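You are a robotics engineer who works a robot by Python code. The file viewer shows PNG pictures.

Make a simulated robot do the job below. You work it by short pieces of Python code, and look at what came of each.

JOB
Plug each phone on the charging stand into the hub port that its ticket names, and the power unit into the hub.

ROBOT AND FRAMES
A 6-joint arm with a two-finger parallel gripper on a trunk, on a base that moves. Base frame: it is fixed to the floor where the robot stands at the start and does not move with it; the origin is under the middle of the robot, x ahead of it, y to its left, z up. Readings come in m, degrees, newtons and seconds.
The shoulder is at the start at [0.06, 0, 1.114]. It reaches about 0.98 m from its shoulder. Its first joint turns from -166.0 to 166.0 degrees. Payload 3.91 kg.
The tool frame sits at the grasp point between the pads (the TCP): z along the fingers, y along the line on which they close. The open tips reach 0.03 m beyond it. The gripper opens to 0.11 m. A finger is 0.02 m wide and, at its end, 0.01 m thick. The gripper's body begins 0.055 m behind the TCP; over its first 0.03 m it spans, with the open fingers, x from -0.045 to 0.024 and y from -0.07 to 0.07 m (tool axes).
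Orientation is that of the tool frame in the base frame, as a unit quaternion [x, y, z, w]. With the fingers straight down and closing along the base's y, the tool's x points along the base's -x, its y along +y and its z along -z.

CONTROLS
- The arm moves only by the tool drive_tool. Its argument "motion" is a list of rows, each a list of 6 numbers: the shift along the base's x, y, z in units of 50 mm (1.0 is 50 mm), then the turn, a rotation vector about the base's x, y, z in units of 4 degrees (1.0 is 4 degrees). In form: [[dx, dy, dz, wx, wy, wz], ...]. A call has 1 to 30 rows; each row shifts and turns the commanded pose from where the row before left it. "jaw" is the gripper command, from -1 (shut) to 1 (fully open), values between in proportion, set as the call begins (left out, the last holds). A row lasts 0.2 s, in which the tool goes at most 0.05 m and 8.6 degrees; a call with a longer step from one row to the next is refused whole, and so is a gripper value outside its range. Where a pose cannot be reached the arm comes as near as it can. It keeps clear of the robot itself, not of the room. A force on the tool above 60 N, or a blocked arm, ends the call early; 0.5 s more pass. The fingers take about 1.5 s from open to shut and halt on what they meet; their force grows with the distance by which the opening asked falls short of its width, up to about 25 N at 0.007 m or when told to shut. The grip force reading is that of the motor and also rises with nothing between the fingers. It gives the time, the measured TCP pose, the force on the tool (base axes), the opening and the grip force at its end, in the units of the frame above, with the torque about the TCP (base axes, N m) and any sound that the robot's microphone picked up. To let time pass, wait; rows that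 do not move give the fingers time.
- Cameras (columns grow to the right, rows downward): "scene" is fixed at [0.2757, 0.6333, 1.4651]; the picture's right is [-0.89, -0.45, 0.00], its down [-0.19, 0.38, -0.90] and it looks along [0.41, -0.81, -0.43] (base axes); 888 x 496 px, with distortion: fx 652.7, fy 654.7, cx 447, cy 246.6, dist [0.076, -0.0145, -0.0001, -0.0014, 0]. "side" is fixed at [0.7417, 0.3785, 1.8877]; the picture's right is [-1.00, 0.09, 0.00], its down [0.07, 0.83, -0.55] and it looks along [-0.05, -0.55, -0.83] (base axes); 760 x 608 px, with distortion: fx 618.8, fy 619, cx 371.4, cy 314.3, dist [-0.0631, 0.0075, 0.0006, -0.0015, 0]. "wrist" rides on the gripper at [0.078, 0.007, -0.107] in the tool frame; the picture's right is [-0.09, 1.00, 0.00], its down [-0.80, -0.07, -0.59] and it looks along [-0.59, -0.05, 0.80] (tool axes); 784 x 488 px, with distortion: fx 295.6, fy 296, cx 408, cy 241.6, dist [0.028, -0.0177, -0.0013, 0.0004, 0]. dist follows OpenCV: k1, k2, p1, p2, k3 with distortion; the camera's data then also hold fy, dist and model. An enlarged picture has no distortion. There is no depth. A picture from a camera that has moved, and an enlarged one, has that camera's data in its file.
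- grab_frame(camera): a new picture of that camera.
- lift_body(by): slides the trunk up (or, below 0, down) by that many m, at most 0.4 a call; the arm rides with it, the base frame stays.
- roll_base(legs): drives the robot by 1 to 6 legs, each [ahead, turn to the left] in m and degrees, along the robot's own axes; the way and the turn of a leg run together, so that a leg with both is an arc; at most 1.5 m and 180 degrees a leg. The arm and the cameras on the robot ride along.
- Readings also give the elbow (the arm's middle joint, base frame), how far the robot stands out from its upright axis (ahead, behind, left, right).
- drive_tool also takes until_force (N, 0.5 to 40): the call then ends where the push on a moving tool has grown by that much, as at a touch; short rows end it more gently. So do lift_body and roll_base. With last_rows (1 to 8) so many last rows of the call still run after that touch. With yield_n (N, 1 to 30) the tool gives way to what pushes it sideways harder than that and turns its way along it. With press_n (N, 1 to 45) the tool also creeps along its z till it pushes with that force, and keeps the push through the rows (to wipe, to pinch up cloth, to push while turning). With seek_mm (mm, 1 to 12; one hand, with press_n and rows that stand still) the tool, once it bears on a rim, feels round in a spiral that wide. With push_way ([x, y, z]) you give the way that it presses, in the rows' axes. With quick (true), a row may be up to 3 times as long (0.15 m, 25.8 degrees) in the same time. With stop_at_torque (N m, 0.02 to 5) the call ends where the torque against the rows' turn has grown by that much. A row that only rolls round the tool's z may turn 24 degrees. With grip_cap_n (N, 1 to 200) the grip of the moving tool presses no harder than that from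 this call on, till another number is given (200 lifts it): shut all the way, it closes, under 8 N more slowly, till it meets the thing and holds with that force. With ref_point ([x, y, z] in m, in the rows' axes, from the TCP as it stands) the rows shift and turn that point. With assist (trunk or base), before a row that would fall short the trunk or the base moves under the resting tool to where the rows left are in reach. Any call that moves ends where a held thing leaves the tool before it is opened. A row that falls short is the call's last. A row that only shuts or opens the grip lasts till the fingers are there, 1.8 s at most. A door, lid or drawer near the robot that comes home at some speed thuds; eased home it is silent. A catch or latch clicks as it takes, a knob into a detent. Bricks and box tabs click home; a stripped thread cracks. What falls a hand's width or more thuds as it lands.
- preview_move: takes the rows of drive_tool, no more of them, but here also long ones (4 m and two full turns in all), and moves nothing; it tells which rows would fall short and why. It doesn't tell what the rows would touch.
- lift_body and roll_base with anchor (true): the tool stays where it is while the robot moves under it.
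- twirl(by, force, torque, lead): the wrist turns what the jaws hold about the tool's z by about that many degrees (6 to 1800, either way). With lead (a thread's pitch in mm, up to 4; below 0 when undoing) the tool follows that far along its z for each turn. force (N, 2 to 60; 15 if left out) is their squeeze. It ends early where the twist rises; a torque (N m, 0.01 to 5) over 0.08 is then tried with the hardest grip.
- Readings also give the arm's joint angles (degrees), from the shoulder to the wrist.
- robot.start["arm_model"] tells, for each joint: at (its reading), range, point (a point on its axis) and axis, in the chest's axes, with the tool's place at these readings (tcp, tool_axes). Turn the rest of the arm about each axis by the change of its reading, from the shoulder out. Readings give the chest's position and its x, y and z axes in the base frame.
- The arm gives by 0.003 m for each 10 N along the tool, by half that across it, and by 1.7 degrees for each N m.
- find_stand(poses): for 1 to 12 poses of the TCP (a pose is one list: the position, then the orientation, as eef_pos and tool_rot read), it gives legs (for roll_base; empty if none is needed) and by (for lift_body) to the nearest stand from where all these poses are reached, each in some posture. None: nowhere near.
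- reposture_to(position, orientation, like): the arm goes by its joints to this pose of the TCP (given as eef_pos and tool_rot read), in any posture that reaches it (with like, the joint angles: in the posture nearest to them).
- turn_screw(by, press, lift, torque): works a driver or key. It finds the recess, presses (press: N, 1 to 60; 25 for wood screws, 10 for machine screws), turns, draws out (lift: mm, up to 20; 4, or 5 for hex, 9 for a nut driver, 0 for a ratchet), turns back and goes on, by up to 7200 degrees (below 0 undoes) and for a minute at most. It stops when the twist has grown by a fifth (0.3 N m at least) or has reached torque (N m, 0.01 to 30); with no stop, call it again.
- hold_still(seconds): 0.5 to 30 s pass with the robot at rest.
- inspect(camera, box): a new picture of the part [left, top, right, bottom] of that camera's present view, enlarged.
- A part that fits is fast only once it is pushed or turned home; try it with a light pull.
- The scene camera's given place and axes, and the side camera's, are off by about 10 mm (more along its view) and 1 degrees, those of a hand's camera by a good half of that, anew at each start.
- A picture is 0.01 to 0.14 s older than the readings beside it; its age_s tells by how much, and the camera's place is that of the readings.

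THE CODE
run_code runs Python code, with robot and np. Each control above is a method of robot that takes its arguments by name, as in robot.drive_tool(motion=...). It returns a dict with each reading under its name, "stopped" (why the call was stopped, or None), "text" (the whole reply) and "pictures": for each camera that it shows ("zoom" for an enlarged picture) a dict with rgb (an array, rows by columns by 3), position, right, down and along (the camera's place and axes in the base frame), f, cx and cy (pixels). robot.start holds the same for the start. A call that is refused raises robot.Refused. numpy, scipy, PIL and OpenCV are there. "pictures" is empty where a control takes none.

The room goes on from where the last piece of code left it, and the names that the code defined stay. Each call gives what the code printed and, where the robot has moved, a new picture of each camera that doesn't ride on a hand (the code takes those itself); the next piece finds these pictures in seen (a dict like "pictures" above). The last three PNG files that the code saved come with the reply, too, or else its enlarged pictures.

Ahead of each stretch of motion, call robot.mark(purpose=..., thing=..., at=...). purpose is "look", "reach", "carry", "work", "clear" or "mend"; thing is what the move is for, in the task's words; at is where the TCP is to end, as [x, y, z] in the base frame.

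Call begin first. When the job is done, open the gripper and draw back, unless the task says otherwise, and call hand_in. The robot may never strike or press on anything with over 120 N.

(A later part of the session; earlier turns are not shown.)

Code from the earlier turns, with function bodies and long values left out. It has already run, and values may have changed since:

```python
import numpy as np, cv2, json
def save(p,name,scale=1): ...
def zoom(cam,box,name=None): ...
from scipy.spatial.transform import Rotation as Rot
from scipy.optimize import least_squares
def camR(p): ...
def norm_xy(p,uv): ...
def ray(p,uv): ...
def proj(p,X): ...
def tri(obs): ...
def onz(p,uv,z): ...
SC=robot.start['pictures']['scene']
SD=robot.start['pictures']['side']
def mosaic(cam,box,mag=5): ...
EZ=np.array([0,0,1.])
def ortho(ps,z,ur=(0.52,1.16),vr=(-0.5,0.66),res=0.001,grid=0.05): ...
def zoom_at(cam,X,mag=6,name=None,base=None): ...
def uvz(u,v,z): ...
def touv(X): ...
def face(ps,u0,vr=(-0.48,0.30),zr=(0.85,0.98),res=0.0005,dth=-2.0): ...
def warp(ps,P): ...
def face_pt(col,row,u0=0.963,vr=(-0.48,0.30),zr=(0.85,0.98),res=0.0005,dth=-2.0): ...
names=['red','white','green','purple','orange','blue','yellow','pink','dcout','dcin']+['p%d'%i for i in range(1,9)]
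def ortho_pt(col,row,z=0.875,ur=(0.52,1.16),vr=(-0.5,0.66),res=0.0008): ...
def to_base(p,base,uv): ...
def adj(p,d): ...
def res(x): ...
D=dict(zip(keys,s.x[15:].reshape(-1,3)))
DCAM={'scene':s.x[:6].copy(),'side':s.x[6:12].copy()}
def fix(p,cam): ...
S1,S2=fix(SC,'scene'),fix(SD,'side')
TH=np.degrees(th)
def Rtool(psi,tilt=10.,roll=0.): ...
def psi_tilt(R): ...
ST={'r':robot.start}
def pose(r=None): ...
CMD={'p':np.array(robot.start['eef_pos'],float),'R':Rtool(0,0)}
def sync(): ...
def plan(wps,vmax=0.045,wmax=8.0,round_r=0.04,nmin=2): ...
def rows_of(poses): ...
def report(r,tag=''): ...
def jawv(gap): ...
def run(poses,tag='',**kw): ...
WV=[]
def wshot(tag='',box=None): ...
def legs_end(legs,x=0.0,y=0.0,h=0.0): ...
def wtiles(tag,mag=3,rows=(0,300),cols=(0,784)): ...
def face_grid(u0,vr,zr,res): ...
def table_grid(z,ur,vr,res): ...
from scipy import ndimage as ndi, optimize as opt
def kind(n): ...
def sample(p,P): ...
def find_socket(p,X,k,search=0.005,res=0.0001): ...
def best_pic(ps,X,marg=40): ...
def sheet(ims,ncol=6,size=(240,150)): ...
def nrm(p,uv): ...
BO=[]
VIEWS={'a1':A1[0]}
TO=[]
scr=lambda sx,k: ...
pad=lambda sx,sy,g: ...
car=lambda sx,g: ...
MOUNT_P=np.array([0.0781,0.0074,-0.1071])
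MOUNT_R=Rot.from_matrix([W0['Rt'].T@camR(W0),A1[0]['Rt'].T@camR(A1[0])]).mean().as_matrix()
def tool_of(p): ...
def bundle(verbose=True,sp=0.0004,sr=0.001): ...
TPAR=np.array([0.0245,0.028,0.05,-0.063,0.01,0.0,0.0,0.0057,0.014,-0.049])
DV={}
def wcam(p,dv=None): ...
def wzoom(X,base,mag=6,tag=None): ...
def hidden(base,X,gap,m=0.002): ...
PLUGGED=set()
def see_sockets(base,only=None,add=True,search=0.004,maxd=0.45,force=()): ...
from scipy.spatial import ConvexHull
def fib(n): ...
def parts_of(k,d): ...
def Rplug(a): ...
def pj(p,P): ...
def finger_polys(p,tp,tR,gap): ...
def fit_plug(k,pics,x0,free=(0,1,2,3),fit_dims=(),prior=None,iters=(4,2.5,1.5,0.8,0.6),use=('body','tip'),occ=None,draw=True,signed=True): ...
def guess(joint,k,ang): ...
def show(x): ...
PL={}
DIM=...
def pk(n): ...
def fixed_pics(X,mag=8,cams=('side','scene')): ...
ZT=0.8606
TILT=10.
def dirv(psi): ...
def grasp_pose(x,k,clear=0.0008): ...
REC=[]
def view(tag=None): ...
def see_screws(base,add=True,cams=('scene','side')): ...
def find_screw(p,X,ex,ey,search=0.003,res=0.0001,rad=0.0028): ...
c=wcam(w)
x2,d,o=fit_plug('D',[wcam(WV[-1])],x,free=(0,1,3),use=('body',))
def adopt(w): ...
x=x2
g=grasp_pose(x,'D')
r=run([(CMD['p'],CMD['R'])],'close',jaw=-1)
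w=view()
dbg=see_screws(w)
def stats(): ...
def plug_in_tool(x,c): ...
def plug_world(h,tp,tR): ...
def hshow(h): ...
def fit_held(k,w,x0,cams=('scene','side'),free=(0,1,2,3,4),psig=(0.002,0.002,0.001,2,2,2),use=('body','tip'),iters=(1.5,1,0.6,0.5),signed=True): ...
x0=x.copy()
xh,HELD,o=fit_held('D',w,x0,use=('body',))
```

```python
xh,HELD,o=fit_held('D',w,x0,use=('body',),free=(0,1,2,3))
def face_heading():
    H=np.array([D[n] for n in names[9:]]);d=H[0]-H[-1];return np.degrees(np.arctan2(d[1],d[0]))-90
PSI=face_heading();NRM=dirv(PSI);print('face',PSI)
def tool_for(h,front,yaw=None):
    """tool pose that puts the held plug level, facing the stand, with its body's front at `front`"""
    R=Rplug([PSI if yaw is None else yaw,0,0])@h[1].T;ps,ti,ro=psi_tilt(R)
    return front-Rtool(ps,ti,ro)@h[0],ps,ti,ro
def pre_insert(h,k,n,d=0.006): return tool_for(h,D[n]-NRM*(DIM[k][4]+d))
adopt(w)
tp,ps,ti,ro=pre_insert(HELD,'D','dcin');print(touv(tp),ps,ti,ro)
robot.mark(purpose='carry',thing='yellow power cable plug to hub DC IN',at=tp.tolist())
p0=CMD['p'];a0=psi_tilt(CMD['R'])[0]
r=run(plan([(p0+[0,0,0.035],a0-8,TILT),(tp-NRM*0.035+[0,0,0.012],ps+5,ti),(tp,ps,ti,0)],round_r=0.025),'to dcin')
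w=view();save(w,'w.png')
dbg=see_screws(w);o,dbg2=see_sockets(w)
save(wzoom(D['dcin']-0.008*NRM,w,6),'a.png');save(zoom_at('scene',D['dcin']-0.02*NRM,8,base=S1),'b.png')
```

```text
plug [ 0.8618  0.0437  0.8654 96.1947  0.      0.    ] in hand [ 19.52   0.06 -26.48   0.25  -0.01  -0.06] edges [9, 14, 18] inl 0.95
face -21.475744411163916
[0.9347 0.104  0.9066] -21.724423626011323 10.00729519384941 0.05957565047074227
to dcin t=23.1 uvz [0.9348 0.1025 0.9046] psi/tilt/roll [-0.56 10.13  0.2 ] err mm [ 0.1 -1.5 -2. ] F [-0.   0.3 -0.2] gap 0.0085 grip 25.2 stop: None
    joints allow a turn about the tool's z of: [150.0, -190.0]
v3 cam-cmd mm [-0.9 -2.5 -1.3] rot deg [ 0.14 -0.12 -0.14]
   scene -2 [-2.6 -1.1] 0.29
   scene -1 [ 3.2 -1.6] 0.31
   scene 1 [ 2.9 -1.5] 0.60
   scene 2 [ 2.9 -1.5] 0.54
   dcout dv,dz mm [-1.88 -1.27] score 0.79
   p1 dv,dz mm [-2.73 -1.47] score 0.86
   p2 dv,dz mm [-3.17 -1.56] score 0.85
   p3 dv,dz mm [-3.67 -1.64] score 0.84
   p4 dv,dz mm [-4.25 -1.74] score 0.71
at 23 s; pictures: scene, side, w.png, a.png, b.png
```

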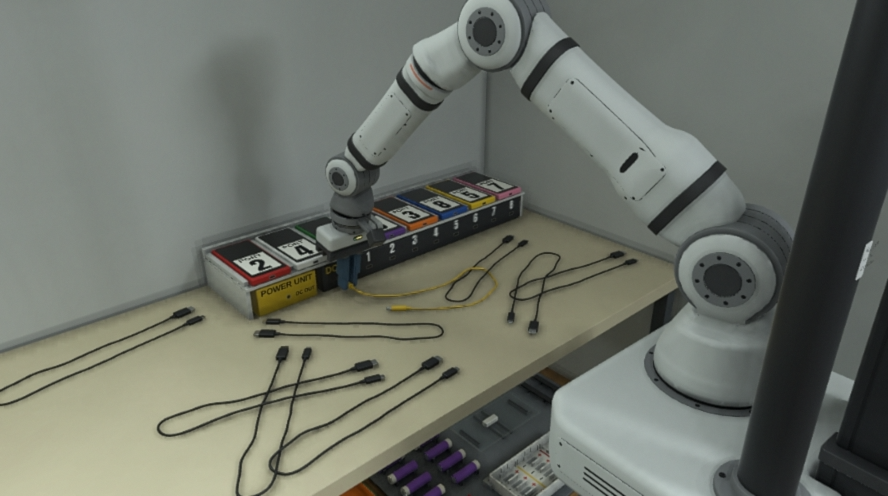

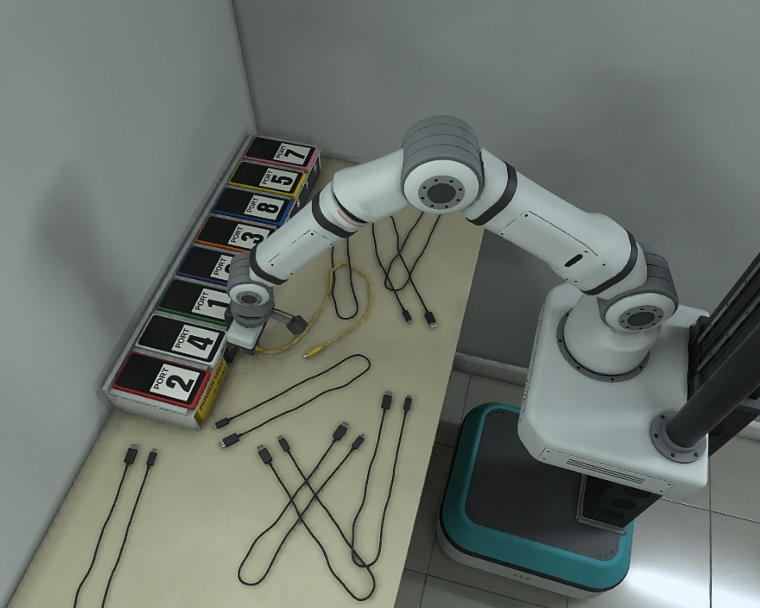

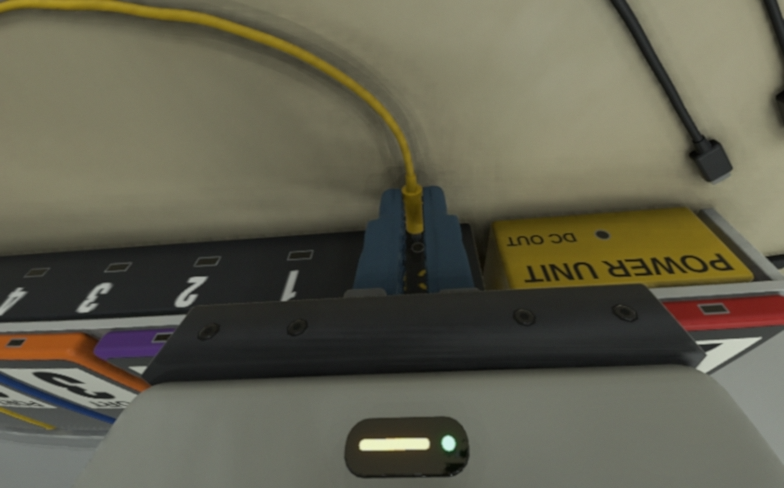

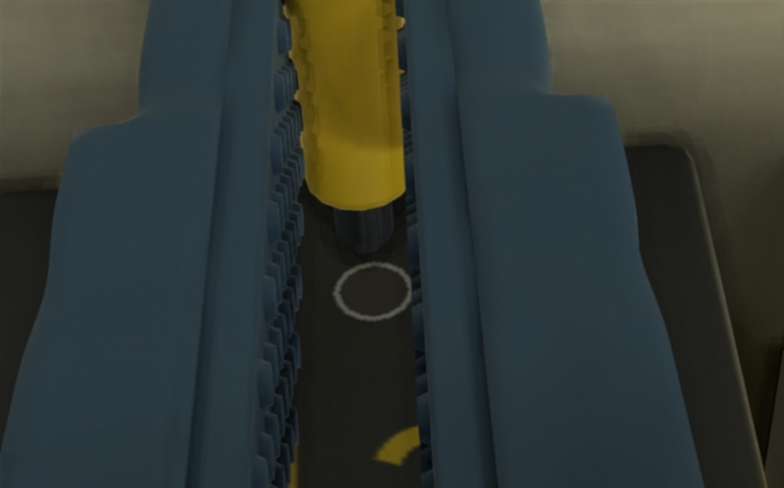

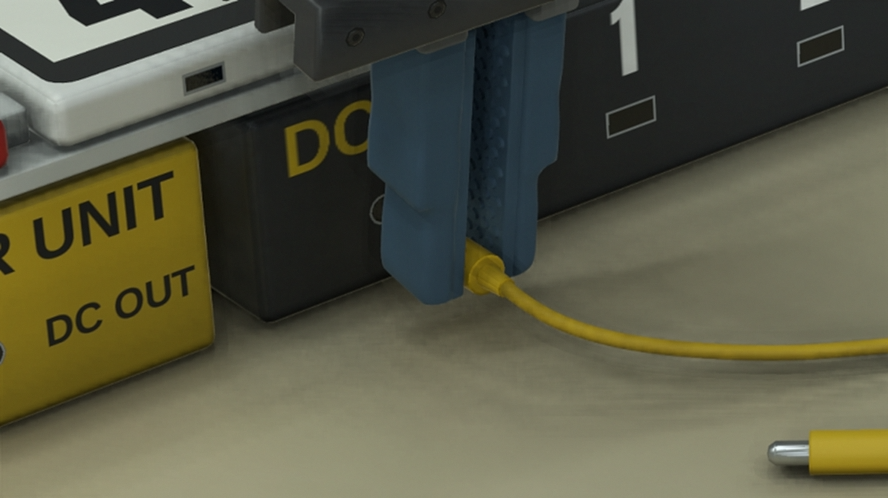

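```python
def localize(w,verbose=True):
    v=w['tag'];tp0,tR0=tool_of(w);q=[r_ for r_ in REC if r_['tag']==v][-1];d=DCAM['wrist'];Rm=Rot.from_rotvec(d[3:]).as_matrix()@MOUNT_R;pm=MOUNT_P+d[:3]
    B={'scene':fix(SC,'scene'),'side':fix(SD,'side')};bo=[o for o in BO if o[1]==v];to=[o for o in TO if o[1]==v]
    def f(x):
        tp=tp0+x[:3];tR=Rot.from_rotvec(x[3:]).as_matrix()@tR0;r=[x[:3]/0.0011,x[3:]/0.002,(tp-q['eef'])/0.001,Rot.from_matrix(tR@q['eefR'].T).as_rotvec()/0.002]
        for c,_,n,xy,s in bo: k=(D[n]-tp-tR@pm)@(tR@Rm);r.append((k[:2]/k[2]-xy)/s)
        for c,_,fn,xy,s in to: k=(tp+tR@fn(TPAR)-B[c]['position'])@camR(B[c]);r.append((k[:2]/k[2]-xy)/s)
        return np.concatenate(r)
    s=least_squares(f,np.zeros(6),x_scale=0.001,loss='soft_l1',f_scale=2.0);DV[v]=s.x;c=wcam(w)
    if verbose: print(v,'true-cmd',np.round(touv(c['tp']-q['cmd'])*1000,2),'rot',np.round(touv(np.degrees(Rot.from_matrix(c['tR']@q['cmdR'].T).as_rotvec())),2),'sd',np.round(np.sqrt(np.diag(np.linalg.inv(s.jac.T@s.jac)))[:3]*1000,2),'res',np.round(s.fun[12:],1))
    return c
TO[:]=[o for o in TO if o[1]!='v3']
localize(w);BO[:]=[o for o in BO if o[1]!='v3']
o,dbg2=see_sockets(w,search=0.0015,force=('dcin','red'));dbg=see_screws(w)
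localize(w)
s=bundle(sp=0.0011,sr=0.002);stats()
save(sheet(dbg2+dbg,6),'a.png')
def tip_err(h,k,n,c):
    x=plug_world(h,c['tp'],c['tR']);tip=x[:3]+Rplug(x[3:])[:,0]*DIM[k][4];e=tip-D[n]
    print('tip-socket mm (ahead,left,up)',np.round(np.array([e@NRM,e@np.cross(EZ,NRM),e[2]])*1000,2),'yaw,pitch,roll',np.round([x[3]-PSI,x[4],x[5]],2));return x
x0=tip_err(HELD,'D','dcin',wcam(w))
xh,H2,o=fit_held('D',w,x0,use=('body',),cams=('scene',),psig=(0.001,0.001,0.0007,1,2,1));save(cv2.resize(o['img'],None,fx=1.4,fy=1.4),'b.png')
tip_err(H2,'D','dcin',wcam(w))
```

```text
v3 true-cmd [-0.25 -0.29 -0.54] rot [ 0.14 -0.13 -0.07] sd [0.07 0.06 0.07] res [ 0.1  0.  -0.1 -0.2  0.  -0.   0.1  0.  -0.1  0.3]
   red dv,dz mm [ 0.18 -0.03] score 0.74
   dcout dv,dz mm [0.01 0.01] score 0.80
   dcin dv,dz mm [-0.07 -0.02] score 0.59
   p1 dv,dz mm [ 0.03 -0.  ] score 0.87
   p2 dv,dz mm [ 0.01 -0.01] score 0.87
   p3 dv,dz mm [-0.04  0.  ] score 0.86
   p4 dv,dz mm [-0.03 -0.  ] score 0.86
   scene -2 [ 2.7 -1.6] 0.25
   scene -1 [ 0.3 -0.3] 0.27
   scene 1 [ 0.2 -0.3] 0.58
   scene 2 [ 0.2 -0.3] 0.57
v3 true-cmd [-0.16 -0.28 -0.54] rot [ 0.13 -0.06 -0.08] sd [0.05 0.05 0.05] res [-0.6  0.1  0.8 -0.4  1.  -0.  -0.6 -0.  -0.6  0.1  0.2  0.   0.1  0.1  0.1  0.3  0.1  0.3]
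cost 34.5 n 410 rms 0.36 0.54
{'scene': array([-0.0017, -0.0071, -0.0045,  0.002 ,  0.0023, -0.0043]), 'side': array([-0.0038,  0.0011, -0.0014, -0.0087, -0.0083, -0.0124]), 'wrist': array([-0.0017, -0.0024,  0.0008,  0.0095, -0.0004, -0.0015])} 
wrist sd [0.0002 0.0002 0.0005 0.001  0.0011 0.0017] 
tool [ 0.0233  0.0252  0.0459 -0.0641  0.0094  0.001  -0.      0.0056  0.0182 -0.0489]
bad [] []
view offs mm/deg {'a1': [-0.56, 0.67, -0.94, 0.01, -0.0, -0.05], 'start': [-0.03, -0.08, 0.37, -0.02, -0.03, 0.02], 'a2': [-0.64, -0.5, -0.24, -0.13, 0.06, 0.0], 'v1': [0.53, -0.22, -1.02, 0.03, -0.0, -0.01], 'v2': [-0.25, -1.0, 1.24, 0.05, -0.05, -0.02], 'v3': [1.09, 1.31, 0.69, 0.01, 0.03, 0.06]}
sd dcin [0.0007 0.0007 0.0007]
v1 true-cmd [-0.9 -1.6  2.2] true-eef [ 1.1 -0.5 -0.2] true-cam [ 0.6 -0.  -1. ] rot true-cmd [ 0.07 -0.02 -0.11]
v2 true-cmd [ 1.1  0.5 -0.9] true-eef [-0.5  0.8 -0.1] true-cam [ 0.1 -1.   1.2] rot true-cmd [ 0.01  0.06 -0.16]
v3 true-cmd [-0.4 -0.9 -0.6] true-eef [-0.5  0.6  1.4] true-cam [0.5 1.6 0.7] rot true-cmd [ 0.14 -0.08 -0.09]
tip-socket mm (ahead,left,up) [-6.08 -0.24 -0.52] yaw,pitch,roll [-0.09  0.08  0.08]
plug [ 0.9539  0.103   0.8796 -0.262   0.705   0.0783] in hand [ 19.52   0.06 -26.41   0.25   0.61  -0.06] edges [8, 7] inl 0.93
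tip-socket mm (ahead,left,up) [-6.07 -0.24 -0.36] yaw,pitch,roll [-0.09  0.7   0.08]
at 23 s; pictures: a.png, b.png
```

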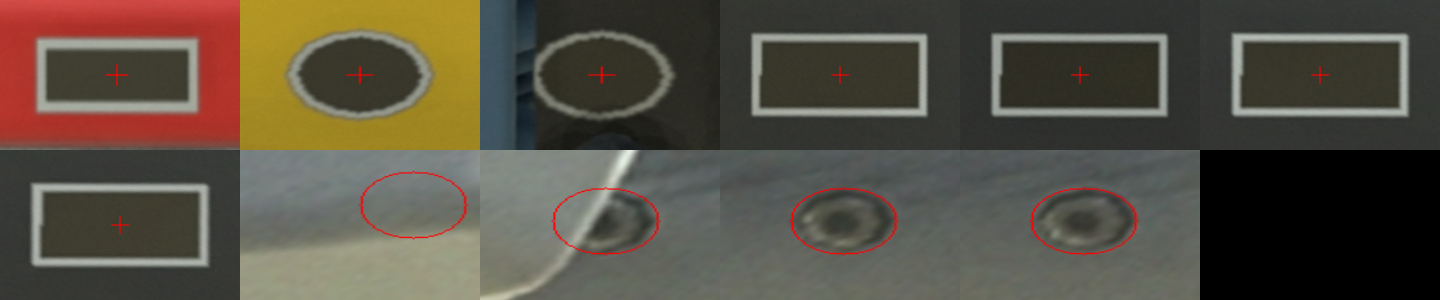

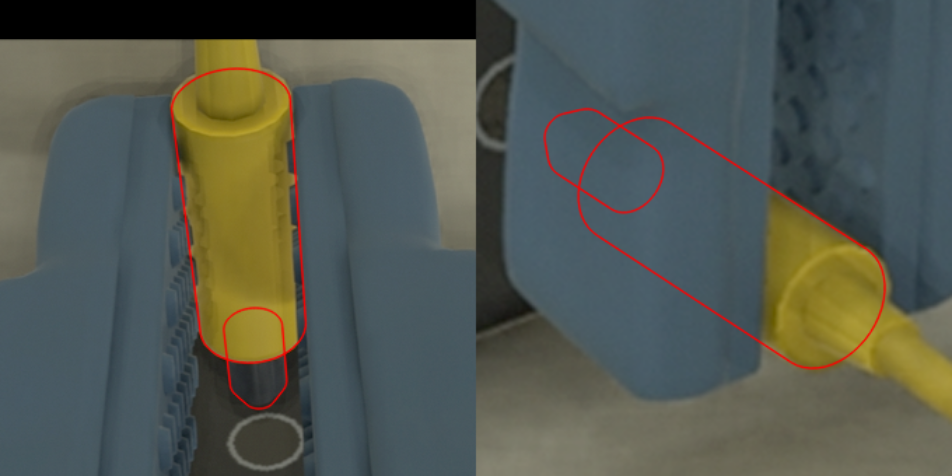

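```python
def depth(h,k,n,c):
    x=plug_world(h,c['tp'],c['tR']);return (x[:3]-D[n])@NRM
def push_in(h,k,n,w,over=0.002,force=15,step=0.0016):
    adopt(w);c=wcam(w);tp,ps,ti,ro=tool_for(h,D[n]);R=Rtool(ps,ti,ro)
    CMD['R']=c['tR'].copy()
    dist=(tp-CMD['p'])@NRM;free=dist-DIM[k][4]
    first=max(free-0.0025,0.0005);ss=list(np.linspace(first,dist+over,int(np.ceil((dist+over-first)/step))+1))
    return run([(tp-NRM*(dist-s_),R) for s_ in ss],'push '+n,until_force=force)
robot.mark(purpose='work',thing='yellow power cable plug into hub DC IN',at=tool_for(HELD,D['dcin'])[0].tolist())
HELD=(0.5*(HELD[0]+H2[0]),HELD[1])
r=push_in(HELD,'D','dcin',w)
print(r['torque'])
def loc(w,force=(),only=None,screws=True,search=0.005):
    import io,contextlib
    with contextlib.redirect_stdout(io.StringIO()):
        o,dbg=see_sockets(w,search=search,force=force,only=only)
        if len(o)>=2: localize(w)
        if screws: see_screws(w)
    print('  sockets',[n for n in o if o[n]['score']>0.42],'screws',sum(t[1]==w['tag'] for t in TO));return localize(w)
w=view();c=loc(w);print('body front to face mm',depth(HELD,'D','dcin',c)*1000)
save(wzoom(D['dcin']-0.012*NRM,w,6),'a.png');save(zoom_at('scene',D['dcin']-0.02*NRM,8,base=S1),'b.png')
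```

```text
push dcin t=25.5 uvz [0.9492 0.1029 0.9067] psi/tilt/roll [-0.57  9.26 -0.2 ] err mm [-2.5 -0.3  0.2] F [-7.5  1.7  0.5] gap 0.0085 grip 25.1 stop: None
    joints allow a turn about the tool's z of: [150.0, -190.0] | heard: snap
[0.07, 0.19, 0.06]
v4 cam-cmd mm [-1.8 -0.4  0.2] rot deg [-0.32  0.78  0.04]
  sockets ['red', 'dcout', 'p1', 'p2', 'p3'] screws 2
v4 true-cmd [-2.12  0.26  0.19] rot [-0.32  0.77 -0.01] sd [0.05 0.06 0.04] res [ 0.  -0.1 -0.1  0.1  0.2 -0.3 -0.2 -0.1  0.1  0.3 -0.   0.4  0.2  0.3]
body front to face mm -0.47713974927792124
at 25 s; pictures: scene, side, a.png, b.png
```

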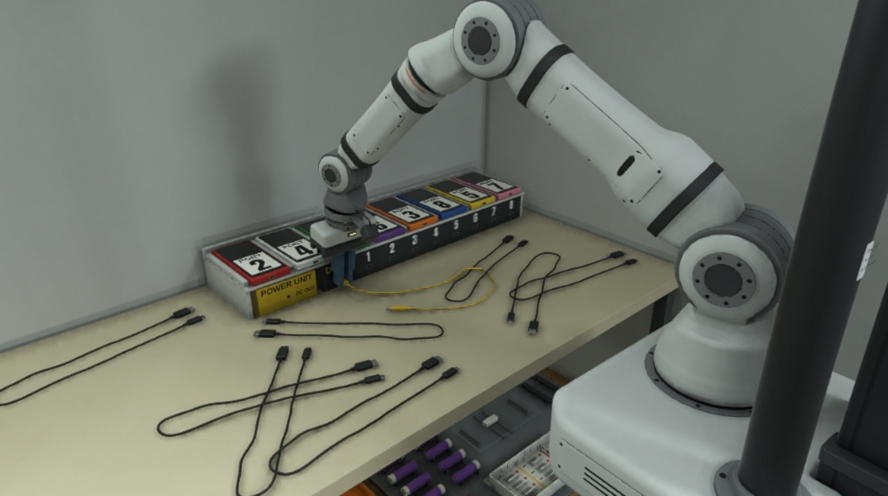

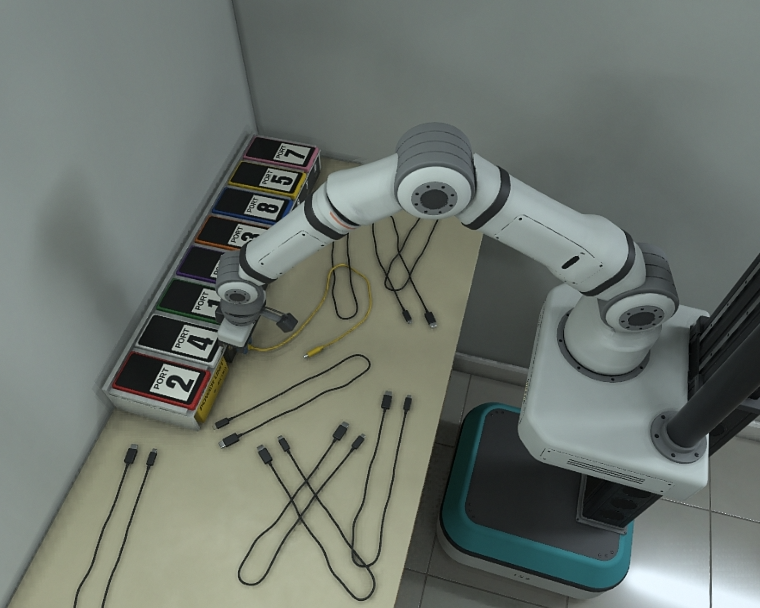

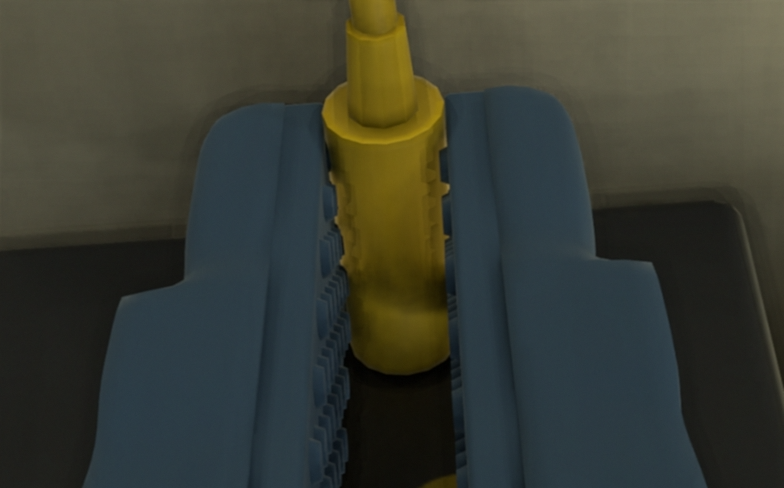

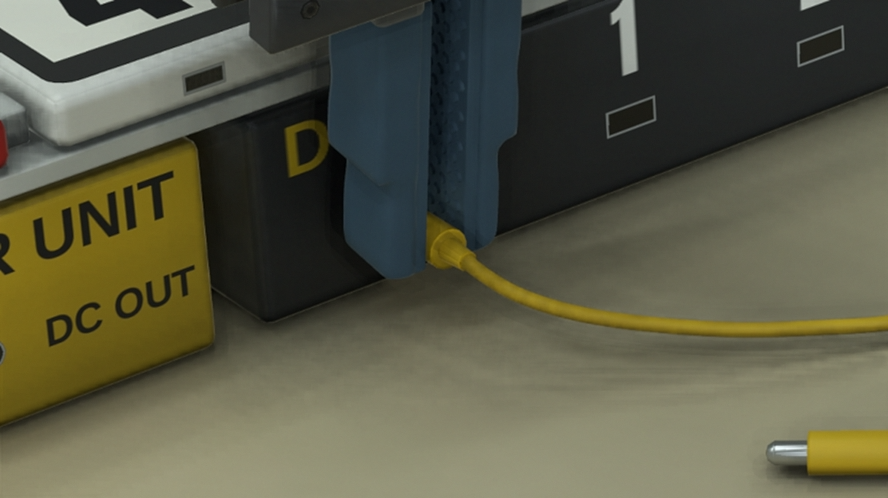

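```python
def tug(back,tag='tug'):
    p=CMD['p']-NRM*back;return run([(CMD['p']-NRM*back*0.6,CMD['R']),(p,CMD['R']),(p,CMD['R']),(p,CMD['R'])],tag)
robot.mark(purpose='work',thing='light pull on the plug in DC IN',at=(CMD['p']-NRM*0.0033).tolist())
r=tug(0.0033)
w=view();c=loc(w);print('body front to face mm',depth(HELD,'D','dcin',c)*1000)
PLUGGED.add('dcin')
def tmap(ur=(0.55,1.10),vr=(-0.48,0.62),res=0.0008,cam='side',mag=3):
    B=fix({'scene':SC,'side':SD}[cam],cam);G=table_grid(ZT+0.004,ur,vr,res);uv=proj(B,G[::20,::20].reshape(-1,3));H,W=B['rgb'].shape[:2]
    box=[max(uv[:,0].min(),0),max(uv[:,1].min(),0),min(uv[:,0].max(),W),min(uv[:,1].max(),H)]
    ps=[fix(robot.grab_frame(camera=cam)['pictures'][cam],cam)]+[fix(p,cam) for p in mosaic(cam,box,mag)]
    out=warp(ps,G)
    for u in np.arange(np.ceil(ur[0]/.05)*.05,ur[1],.05):
        r_=int(round((ur[1]-u)/res));cv2.putText(out,'%.2f'%u,(2,r_+4),0,0.4,(255,0,0),1)
        for v in np.arange(np.ceil(vr[0]/.05)*.05,vr[1],.05): cv2.circle(out,(int(round((vr[1]-v)/res)),r_),1,(255,0,0),-1)
    for v in np.arange(np.ceil(vr[0]/.05)*.05,vr[1],.05): cv2.putText(out,'%.2f'%v,(int(round((vr[1]-v)/res))-16,12),0,0.4,(255,0,0),1)
    MAP.update(ur=ur,vr=vr,res=res);return out
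MAP={}
def mpt(c,r): return uvz(MAP['ur'][1]-r*MAP['res'],MAP['vr'][1]-c*MAP['res'],ZT+0.004)
save(tmap((0.6,1.0),(-0.4,0.35)),'m.png')
```

```text
tug t=26.3 uvz [0.949  0.1028 0.9064] psi/tilt/roll [-0.35 10.06 -0.06] err mm [ 0.5 -0.4 -0.1] F [1.2 2.3 2.8] gap 0.0085 grip 24.6 stop: None
    mean force: [1.07, 1.51, 2.06] | joints allow a turn about the tool's z of: [150.0, -190.0]
v5 cam-cmd mm [ 0.8 -0.9  0.8] rot deg [-0.12 -0.03 -0.04]
  sockets ['red', 'dcout', 'p1', 'p2', 'p3'] screws 2
v5 true-cmd [ 0.86  0.14 -0.15] rot [-0.2  -0.01  0.04] sd [0.05 0.06 0.04] res [-0.1 -0.2  0.1 -0.   0.3 -0.1 -0.1 -0.  -0.1  0.2  0.2  0.5  0.2  0.5]
body front to face mm -0.43807172996342536
at 26 s; pictures: scene, side, m.png
```

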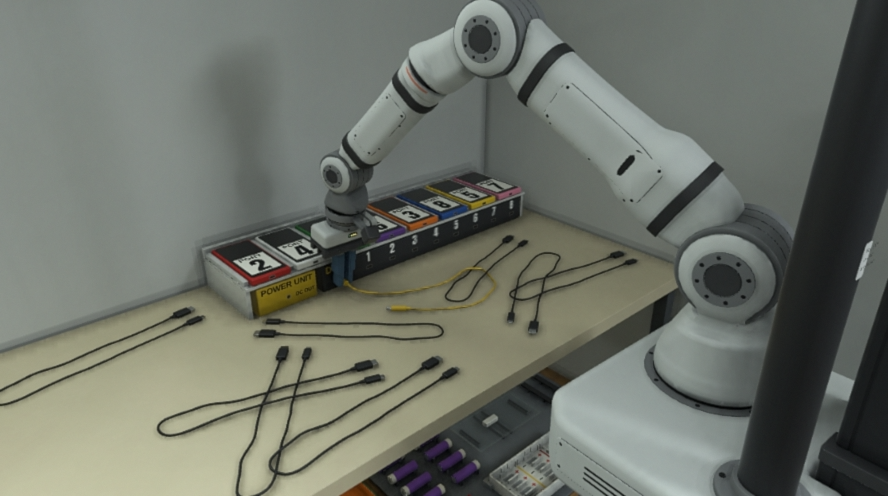

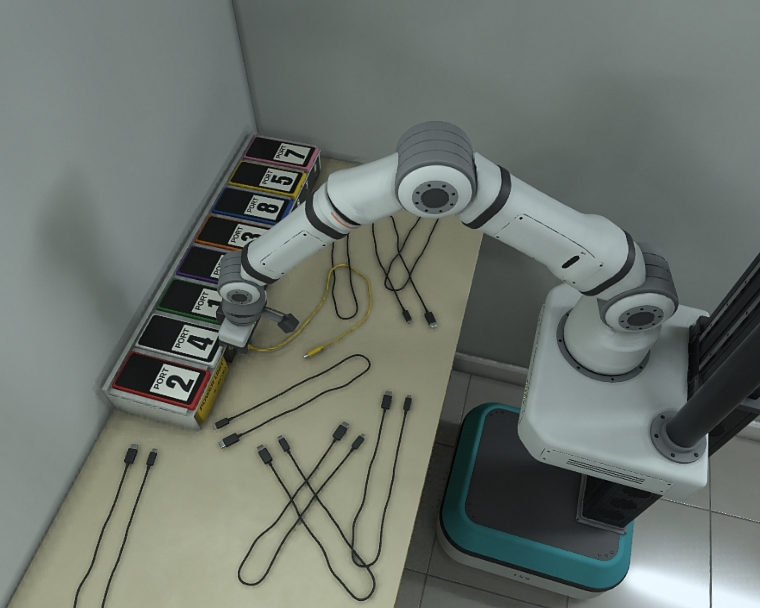

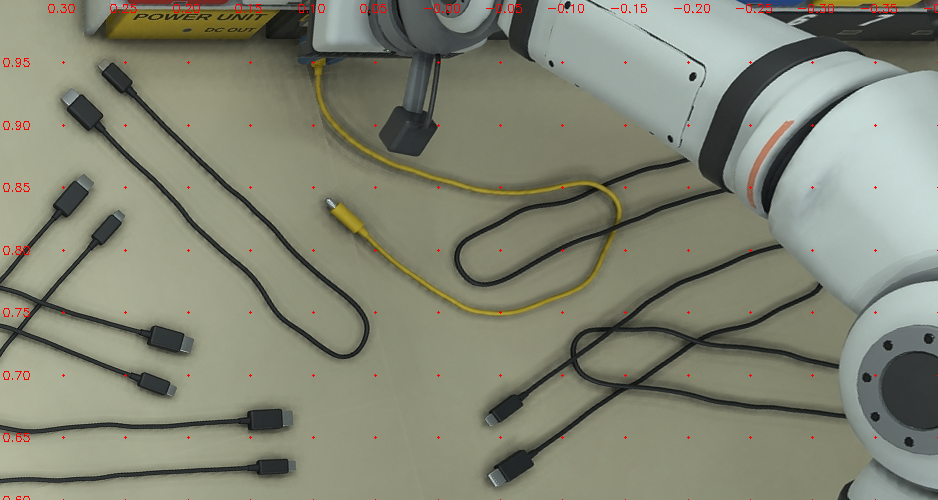

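```python
def plug_from_map(k,front,rear,cams=('side','scene'),extra=()):
    a,b=mpt(*front),mpt(*rear);d=a-b;psi=np.degrees(np.arctan2(d[1],d[0]));x0=np.r_[(a+b)/2+dirv(psi)*DIM[k][0]/2,psi,0,0];x0[2]=ZT+DIM[k][2]/2
    return refit(k,x0,cams,extra)
def refit(k,x0,cams=('side','scene'),extra=()):
    pics=fixed_pics(x0[:3]-0.01*dirv(x0[3]),8,cams)+list(extra)
    x,d,o=fit_plug(k,pics,x0,free=(0,1,2,3) if len(pics)>1 else (0,1,3),use=('body',));print('plug',show(x),o['info']);return x,o
OPEN={'A':0.028,'C':0.024,'D':0.022}
def unwrap(psi):
    """heading written within the wrist's range about the robot's heading"""
    return (psi-TH+180)%360-180+TH
def release_to(x,k,via=(),up=0.03,hover=0.022,tag='',cur='D',back=0.006,opening=None):
    g=grasp_pose(x,k);psi=unwrap(x[3]);p0=CMD['p'].copy();a0,t0,_=psi_tilt(CMD['R'])
    robot.mark(purpose='clear',thing='plug just seated',at=(p0+[0,0,up]-NRM*back).tolist())
    run([(CMD['p'],CMD['R'])],'open',jaw=jawv(OPEN[cur]))
    robot.mark(purpose='reach',thing=tag,at=g.tolist())
    wps=[(p0+[0,0,up]-NRM*back,a0,TILT)]+list(via)+[(g+[0,0,hover+0.018],psi,TILT),(g+[0,0,hover],psi,TILT)]
    return run(plan(wps,round_r=0.02),'pre '+tag,jaw=jawv(opening or OPEN[k]))
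def check_plug(k,x,cams=()):
    w=view();c=loc(w)
    pw=wcam(wzoom(x[:3]-0.01*dirv(x[3]),w,5));pics=[pw]+fixed_pics(x[:3]-0.01*dirv(x[3]),8,cams)
    occ=[finger_polys(p,c['tp'],c['tR'],ST['r']['finger_gap']) for p in pics]
    x2,d,o=fit_plug(k,pics,x,free=(0,1,3),use=('body',),occ=occ);print('was',show(x),'\nnow',show(x2),o['info'])
    save(np.hstack([cv2.resize(w['rgb'][:340],(784,340)),o['img']]),'a.png');return w,x2
x,o=plug_from_map('D',(337,207),(359,229));save(o['img'],'b.png')
assert float(o['info'].split()[-1])>0.8
adopt(w)
r=release_to(x,'D',tag='second yellow plug')
w,x=check_plug('D',x)
```

```text
plug [ 0.8345  0.083   0.8654 48.3034  0.      0.    ] edges [95, 95] inl 1.00
open t=27.1 uvz [0.9486 0.1019 0.9045] psi/tilt/roll [-0.35 10.06 -0.06] err mm [-0.7 -1.4 -1.8] F [ 0.9 -0.3 -0.1] gap 0.0227 grip 0.0 stop: None
    mean force: [0.78, 0.35, 0.99] | joints allow a turn about the tool's z of: [150.0, -190.0]
pre second yellow plug t=29.4 uvz [0.8186 0.0688 0.9146] psi/tilt/roll [48.22  9.99 -0.15] err mm [-2.5  0.7 -0.1] F [ 0.1  0.8 -0.3] gap 0.0227 grip 0.1 stop: None
    joints allow a turn about the tool's z of: [220.0, -120.0]
v6 cam-cmd mm [-1.  -0.5 -0.6] rot deg [-0.03 -0.14 -0.13]
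  sockets ['purple', 'p1', 'p2'] screws 3
v6 true-cmd [-1.45 -0.31  0.13] rot [-0.1  -0.16 -0.09] sd [0.15 0.17 0.19] res [ 0.4  0.  -0.3 -0.  -0.3  0.1 -0.4  0.5 -0.3 -0.2  0.1  0.1]
was [ 0.8345  0.083   0.8654 48.3034  0.      0.    ] 
now [ 0.8344  0.0826  0.8654 48.4746  0.      0.    ] edges [93] inl 0.96
at 29 s; pictures: scene, side, b.png, a.png
```

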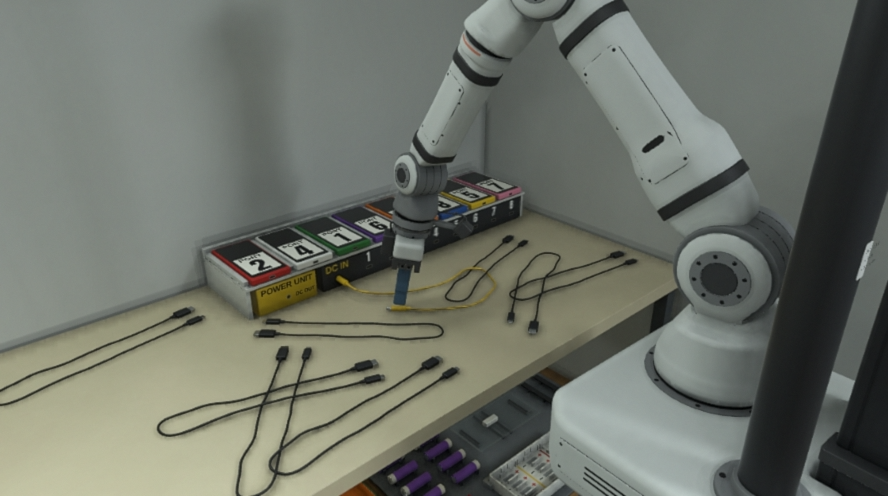

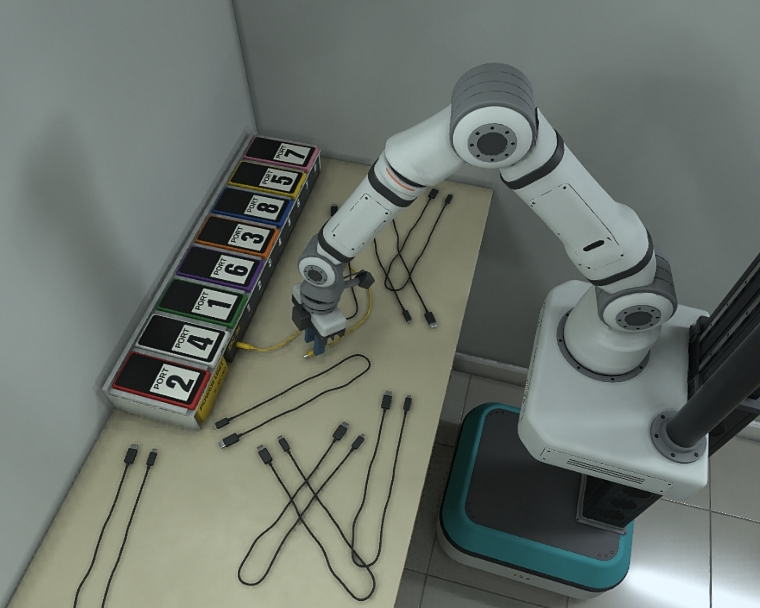

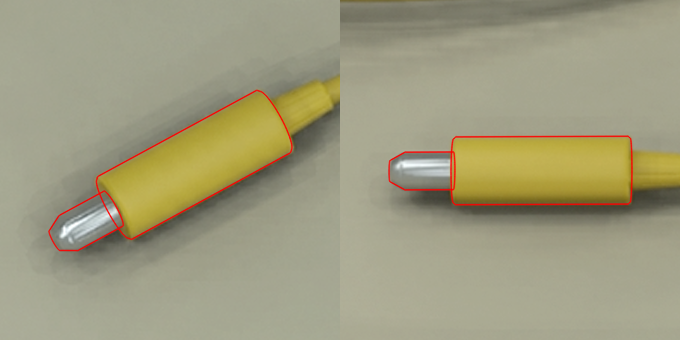

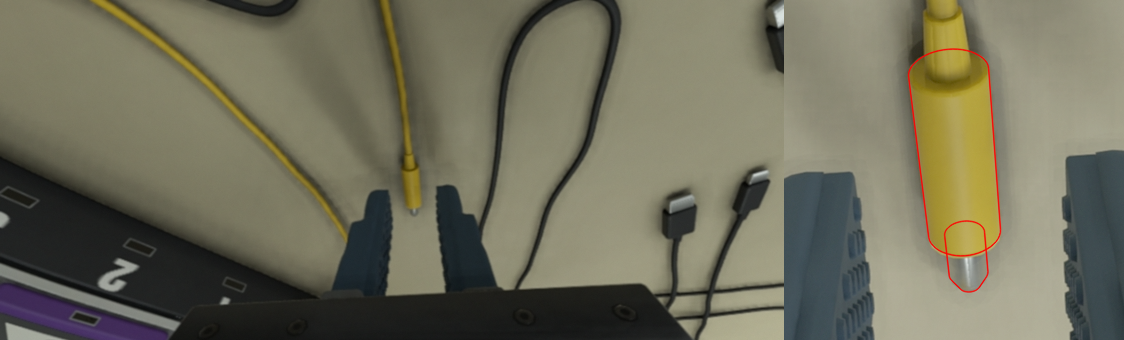

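```python
def grasp(k,x,w,thing,cams=('scene','side'),clear=0.0008):
    adopt(w);g=grasp_pose(x,k,clear);robot.mark(purpose='reach',thing=thing,at=g.tolist())
    r=run(plan([(g,unwrap(x[3]),TILT)],vmax=0.008),'down',until_force=4)
    if r['stopped']: raise RuntimeError('touched on the way down')
    r=run([(CMD['p'],CMD['R'])],'close',jaw=-1)
    w=view();c=loc(w)
    # the fingers centre and square the plug; height comes from the table
    d=dirv(psi_tilt(c['tR'])[0]);x0=x.copy();x0[3]=psi_tilt(c['tR'])[0];x0[:3]-=c['tR'][:,1]*((x[:3]-c['tp'])@c['tR'][:,1])
    print('expected in hand',hshow(plug_in_tool(x0,c)))
    xh,h,o=fit_held(k,w,x0,cams=cams,use=('body',),free=(0,1,2,3),psig=(0.001,0.001,0.0005,0.5,1,1));save(cv2.resize(o['img'],None,fx=1.2,fy=1.2),'g.png')
    return w,h
def carry(k,h,n,w,thing,via=None,lift=0.035,back=0.035,above=0.012,vmax=0.04):
    adopt(w);tp,ps,ti,ro=pre_insert(h,k,n);robot.mark(purpose='carry',thing=thing,at=tp.tolist())
    p0=CMD['p'];a0=psi_tilt(CMD['R'])[0];a0=unwrap(a0)
    wps=[(p0+[0,0,lift],a0+np.clip((ps-a0)*0.1,-8,8),TILT)]+(via or [])+[(tp-NRM*back+[0,0,above],ps+np.clip((a0-ps)*0.1,-6,6),ti),(tp,ps,ti,ro)]
    r=run(plan(wps,round_r=0.025,vmax=vmax),'to '+n)
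    return aim(k,h,n)
def aim(k,h,n):
    w=view();c=loc(w,force=(n,));x0=tip_err(h,k,n,c)
    xh,h2,o=fit_held(k,w,x0,use=('body',) if k=='D' else ('body',),cams=('scene',),psig=(0.001,0.001,0.0007,1,2,1),signed=(k=='D'));tip_err(h2,k,n,c)
    z=wcam(wzoom(D[n]-0.008*NRM,w,8));im=(255*(z['rgb']/255.)**0.7).astype(np.uint8).copy()
    for hh,col in((h,(255,0,0)),):
        x=plug_world(hh,c['tp'],c['tR'])
        for q in parts_of(k,DIM[k])[:2]:
            u=pj(z,x[:3]+q@Rplug(x[3:]).T)
            for pt in (u if len(u)<=12 else u[ConvexHull(u).vertices]): cv2.circle(im,(int(round(pt[0])),int(round(pt[1]))),1,col,-1)
    u=pj(z,D[n][None])[0];cv2.drawMarker(im,(int(round(u[0])),int(round(u[1]))),(0,255,0),0,10,1)
    save(np.hstack([im[:,200:584],cv2.resize(o['img'],(976,488))]),'a.png');return w,h2
w,HELD=grasp('D',x,w,'second yellow plug')
w,H2=carry('D',HELD,'dcout',w,'second yellow plug to power unit DC OUT')
```

```text
down t=30.9 uvz [0.823  0.0663 0.8909] psi/tilt/roll [48.7   9.91 -0.05] err mm [ 1.9 -1.4 -1.8] F [ 0.3 -0.5 -0.2] gap 0.0227 grip 0.1 stop: None
    joints allow a turn about the tool's z of: [220.0, -120.0]
close t=31.6 uvz [0.8212 0.0678 0.8907] psi/tilt/roll [48.7   9.91 -0.05] err mm [ 0.   0.2 -2. ] F [-0.  -1.   0.2] gap 0.0087 grip 24.8 stop: None
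    mean force: [-0.3, 0.35, 0.71] | joints allow a turn about the tool's z of: [220.0, -120.0]
v7 cam-cmd mm [ 1.1  1.  -0.6] rot deg [-0.09 -0.01  0.16]
  sockets ['purple', 'p2'] screws 3
v7 true-cmd [ 0.95  0.71 -0.82] rot [-0.12 -0.    0.22] sd [0.18 0.18 0.19] res [ 0.3 -0.  -0.3  0.1 -0.4  0.4  0.   0.2  0.1 -0. ]
expected in hand [ 18.89  -0.   -26.43   0.     0.09   0.08]
plug [ 0.8348  0.0827  0.8651 48.6599  0.      0.    ] in hand [ 19.22  -0.03 -26.68  -0.04   0.09   0.08] edges [9, 20, 17] inl 0.85
to dcout t=34.1 uvz [0.9349 0.2066 0.9061] psi/tilt/roll [-0.09  9.79  0.1 ] err mm [-0.2 -0.6 -0.7] F [-0.  -0.5 -0.5] gap 0.0087 grip 24.6 stop: None
    joints allow a turn about the tool's z of: [140.0, -200.0]
v8 cam-cmd mm [ 1.2 -0.2 -0.7] rot deg [0.04 0.13 0.06]
  sockets ['green', 'dcout', 'p1', 'p2'] screws 2
v8 true-cmd [ 0.8  -0.07 -0.73] rot [0.03 0.17 0.07] sd [0.1  0.08 0.11] res [ 0.4 -0.1 -0.  -0.3  0.2  0.3 -0.5  0.  -0.2  0.4 -0.2  0.4]
tip-socket mm (ahead,left,up) [-5.28 -0.02 -0.81] yaw,pitch,roll [ 0.07 -0.17  0.03]
plug [0.9545 0.2072 0.8803 0.0305 1.4939 0.0284] in hand [ 18.69   0.07 -25.61   0.09   1.75   0.08] edges [10, 8] inl 1.00
tip-socket mm (ahead,left,up) [-5.82  0.1   0.53] yaw,pitch,roll [0.21 1.49 0.03]
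at 34 s; pictures: scene, side, g.png, a.png
```

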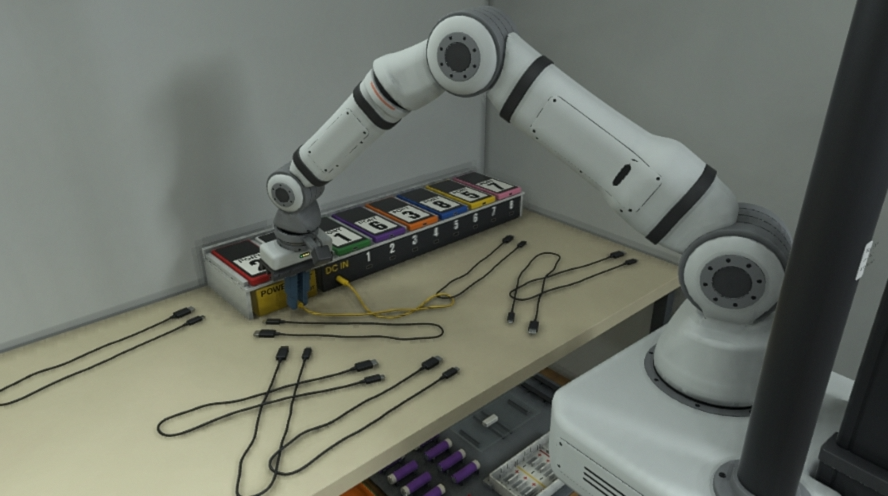

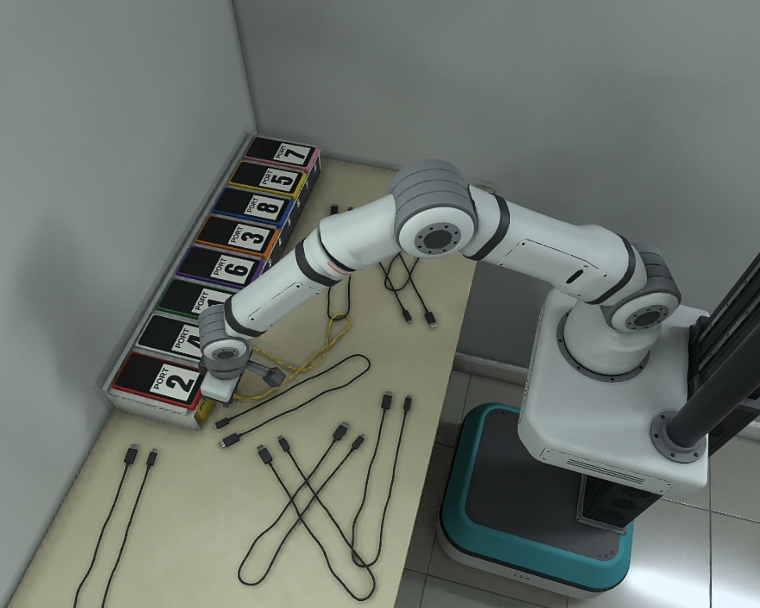

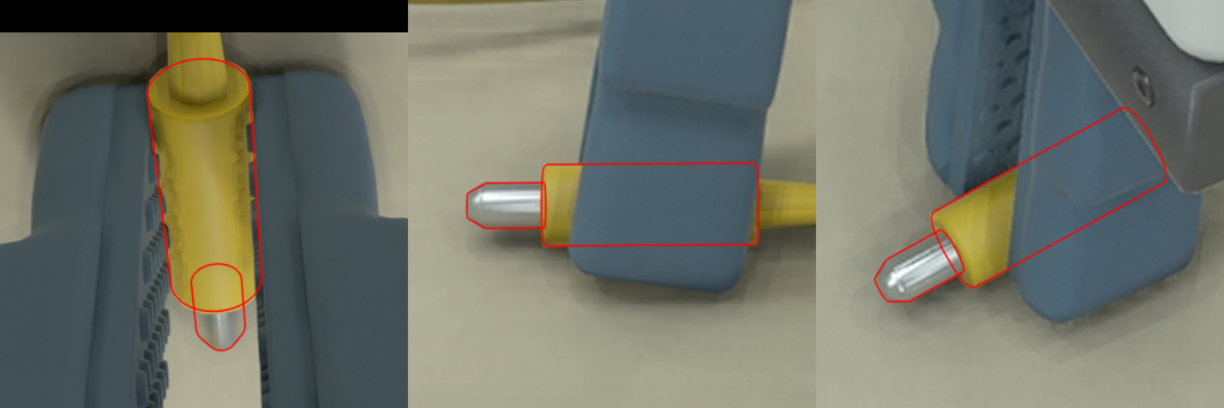

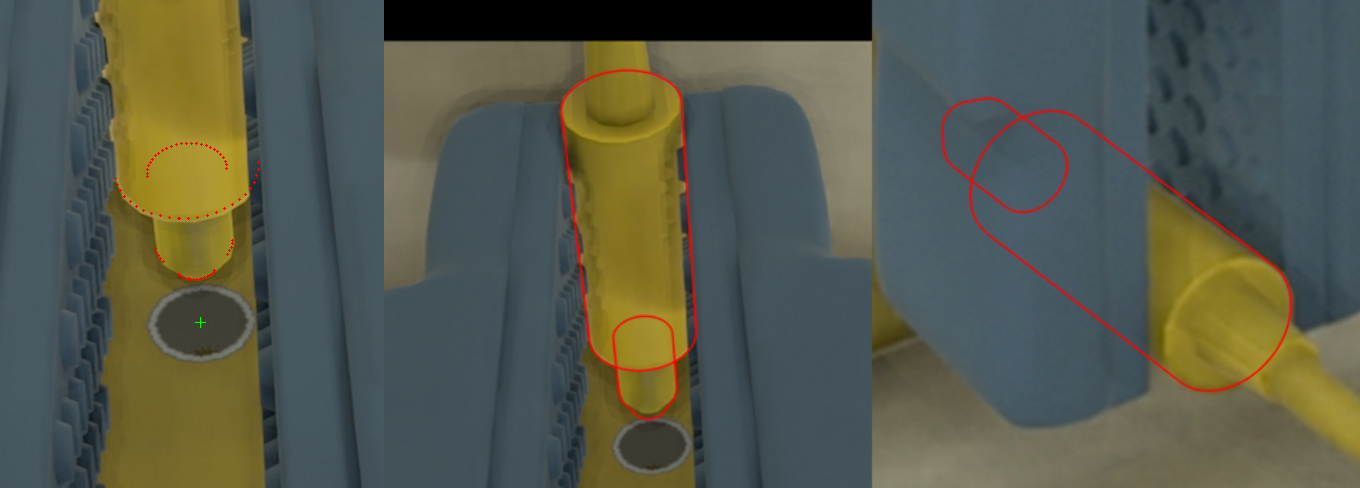

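```python
def seat(k,h,n,w,thing,over=0.002,force=15):
    robot.mark(purpose='work',thing=thing,at=tool_for(h,D[n])[0].tolist())
    r=push_in(h,k,n,w,over=over,force=force);snap='snap' in r['text'] or 'click' in r['text']
    w=view();c=loc(w);d0=depth(h,k,n,c);print('body front to face mm %.2f'%(d0*1000),'snap',snap)
    def pics(): save(np.hstack([(255*(wzoom(D[n]-0.012*NRM,w,6)['rgb'][:,150:634]/255.)**0.7).astype(np.uint8),zoom_at('scene',D[n]-0.02*NRM,8,base=S1)['rgb'][:488,200:700]]),'s.png')
    if r['stopped'] or d0<-0.0015 or not snap: pics();print('NOT SEATED?');return w,False
    pre=(CMD['p']-c['tp'])@NRM;back=max(pre,0)+0.0014
    robot.mark(purpose='work',thing='light pull on the seated plug',at=(CMD['p']-NRM*back).tolist())
    r=tug(back);w=view();c=loc(w);d1=depth(h,k,n,c);print('after pull mm %.2f'%(d1*1000));pics()
    ok=abs(d1-d0)<0.0005
    if ok: PLUGGED.add(n)
    return w,ok
w,ok=seat('D',HELD,'dcout',w,'second yellow plug into power unit DC OUT');print(ok)
x,o=refit('A',PL['k2a']);xc,o2=refit('C',PL['k2c']);save(np.hstack([o['img'],o2['img']]),'b.png')
```

```text
push dcout t=36.3 uvz [0.947  0.2059 0.9082] psi/tilt/roll [0.26 9.09 0.05] err mm [-5.4 -1.3  1.4] F [-11.1   2.5  -0.4] gap 0.0087 grip 25.1 stop: None
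    joints allow a turn about the tool's z of: [140.0, -200.0]
v9 cam-cmd mm [-4.3 -1.3  0.5] rot deg [0.14 0.82 0.21]
  sockets ['green', 'p1', 'p2'] screws 2
v9 true-cmd [-5.06 -0.34  0.8 ] rot [0.09 0.86 0.22] sd [0.23 0.35 0.18] res [ 0.3 -0.3  0.4 -0.2 -0.6  0.4  0.   0.4  0.   0.6]
body front to face mm -3.47 snap False
NOT SEATED?
False
plug [ 0.9197  0.2915  0.8636 45.0295  0.      0.    ] edges [106, 99] inl 0.85
plug [ 0.9463  0.2648  0.8635 45.7505  0.      0.    ] edges [91, 86] inl 0.88
at 36 s; pictures: scene, side, s.png, b.png
```

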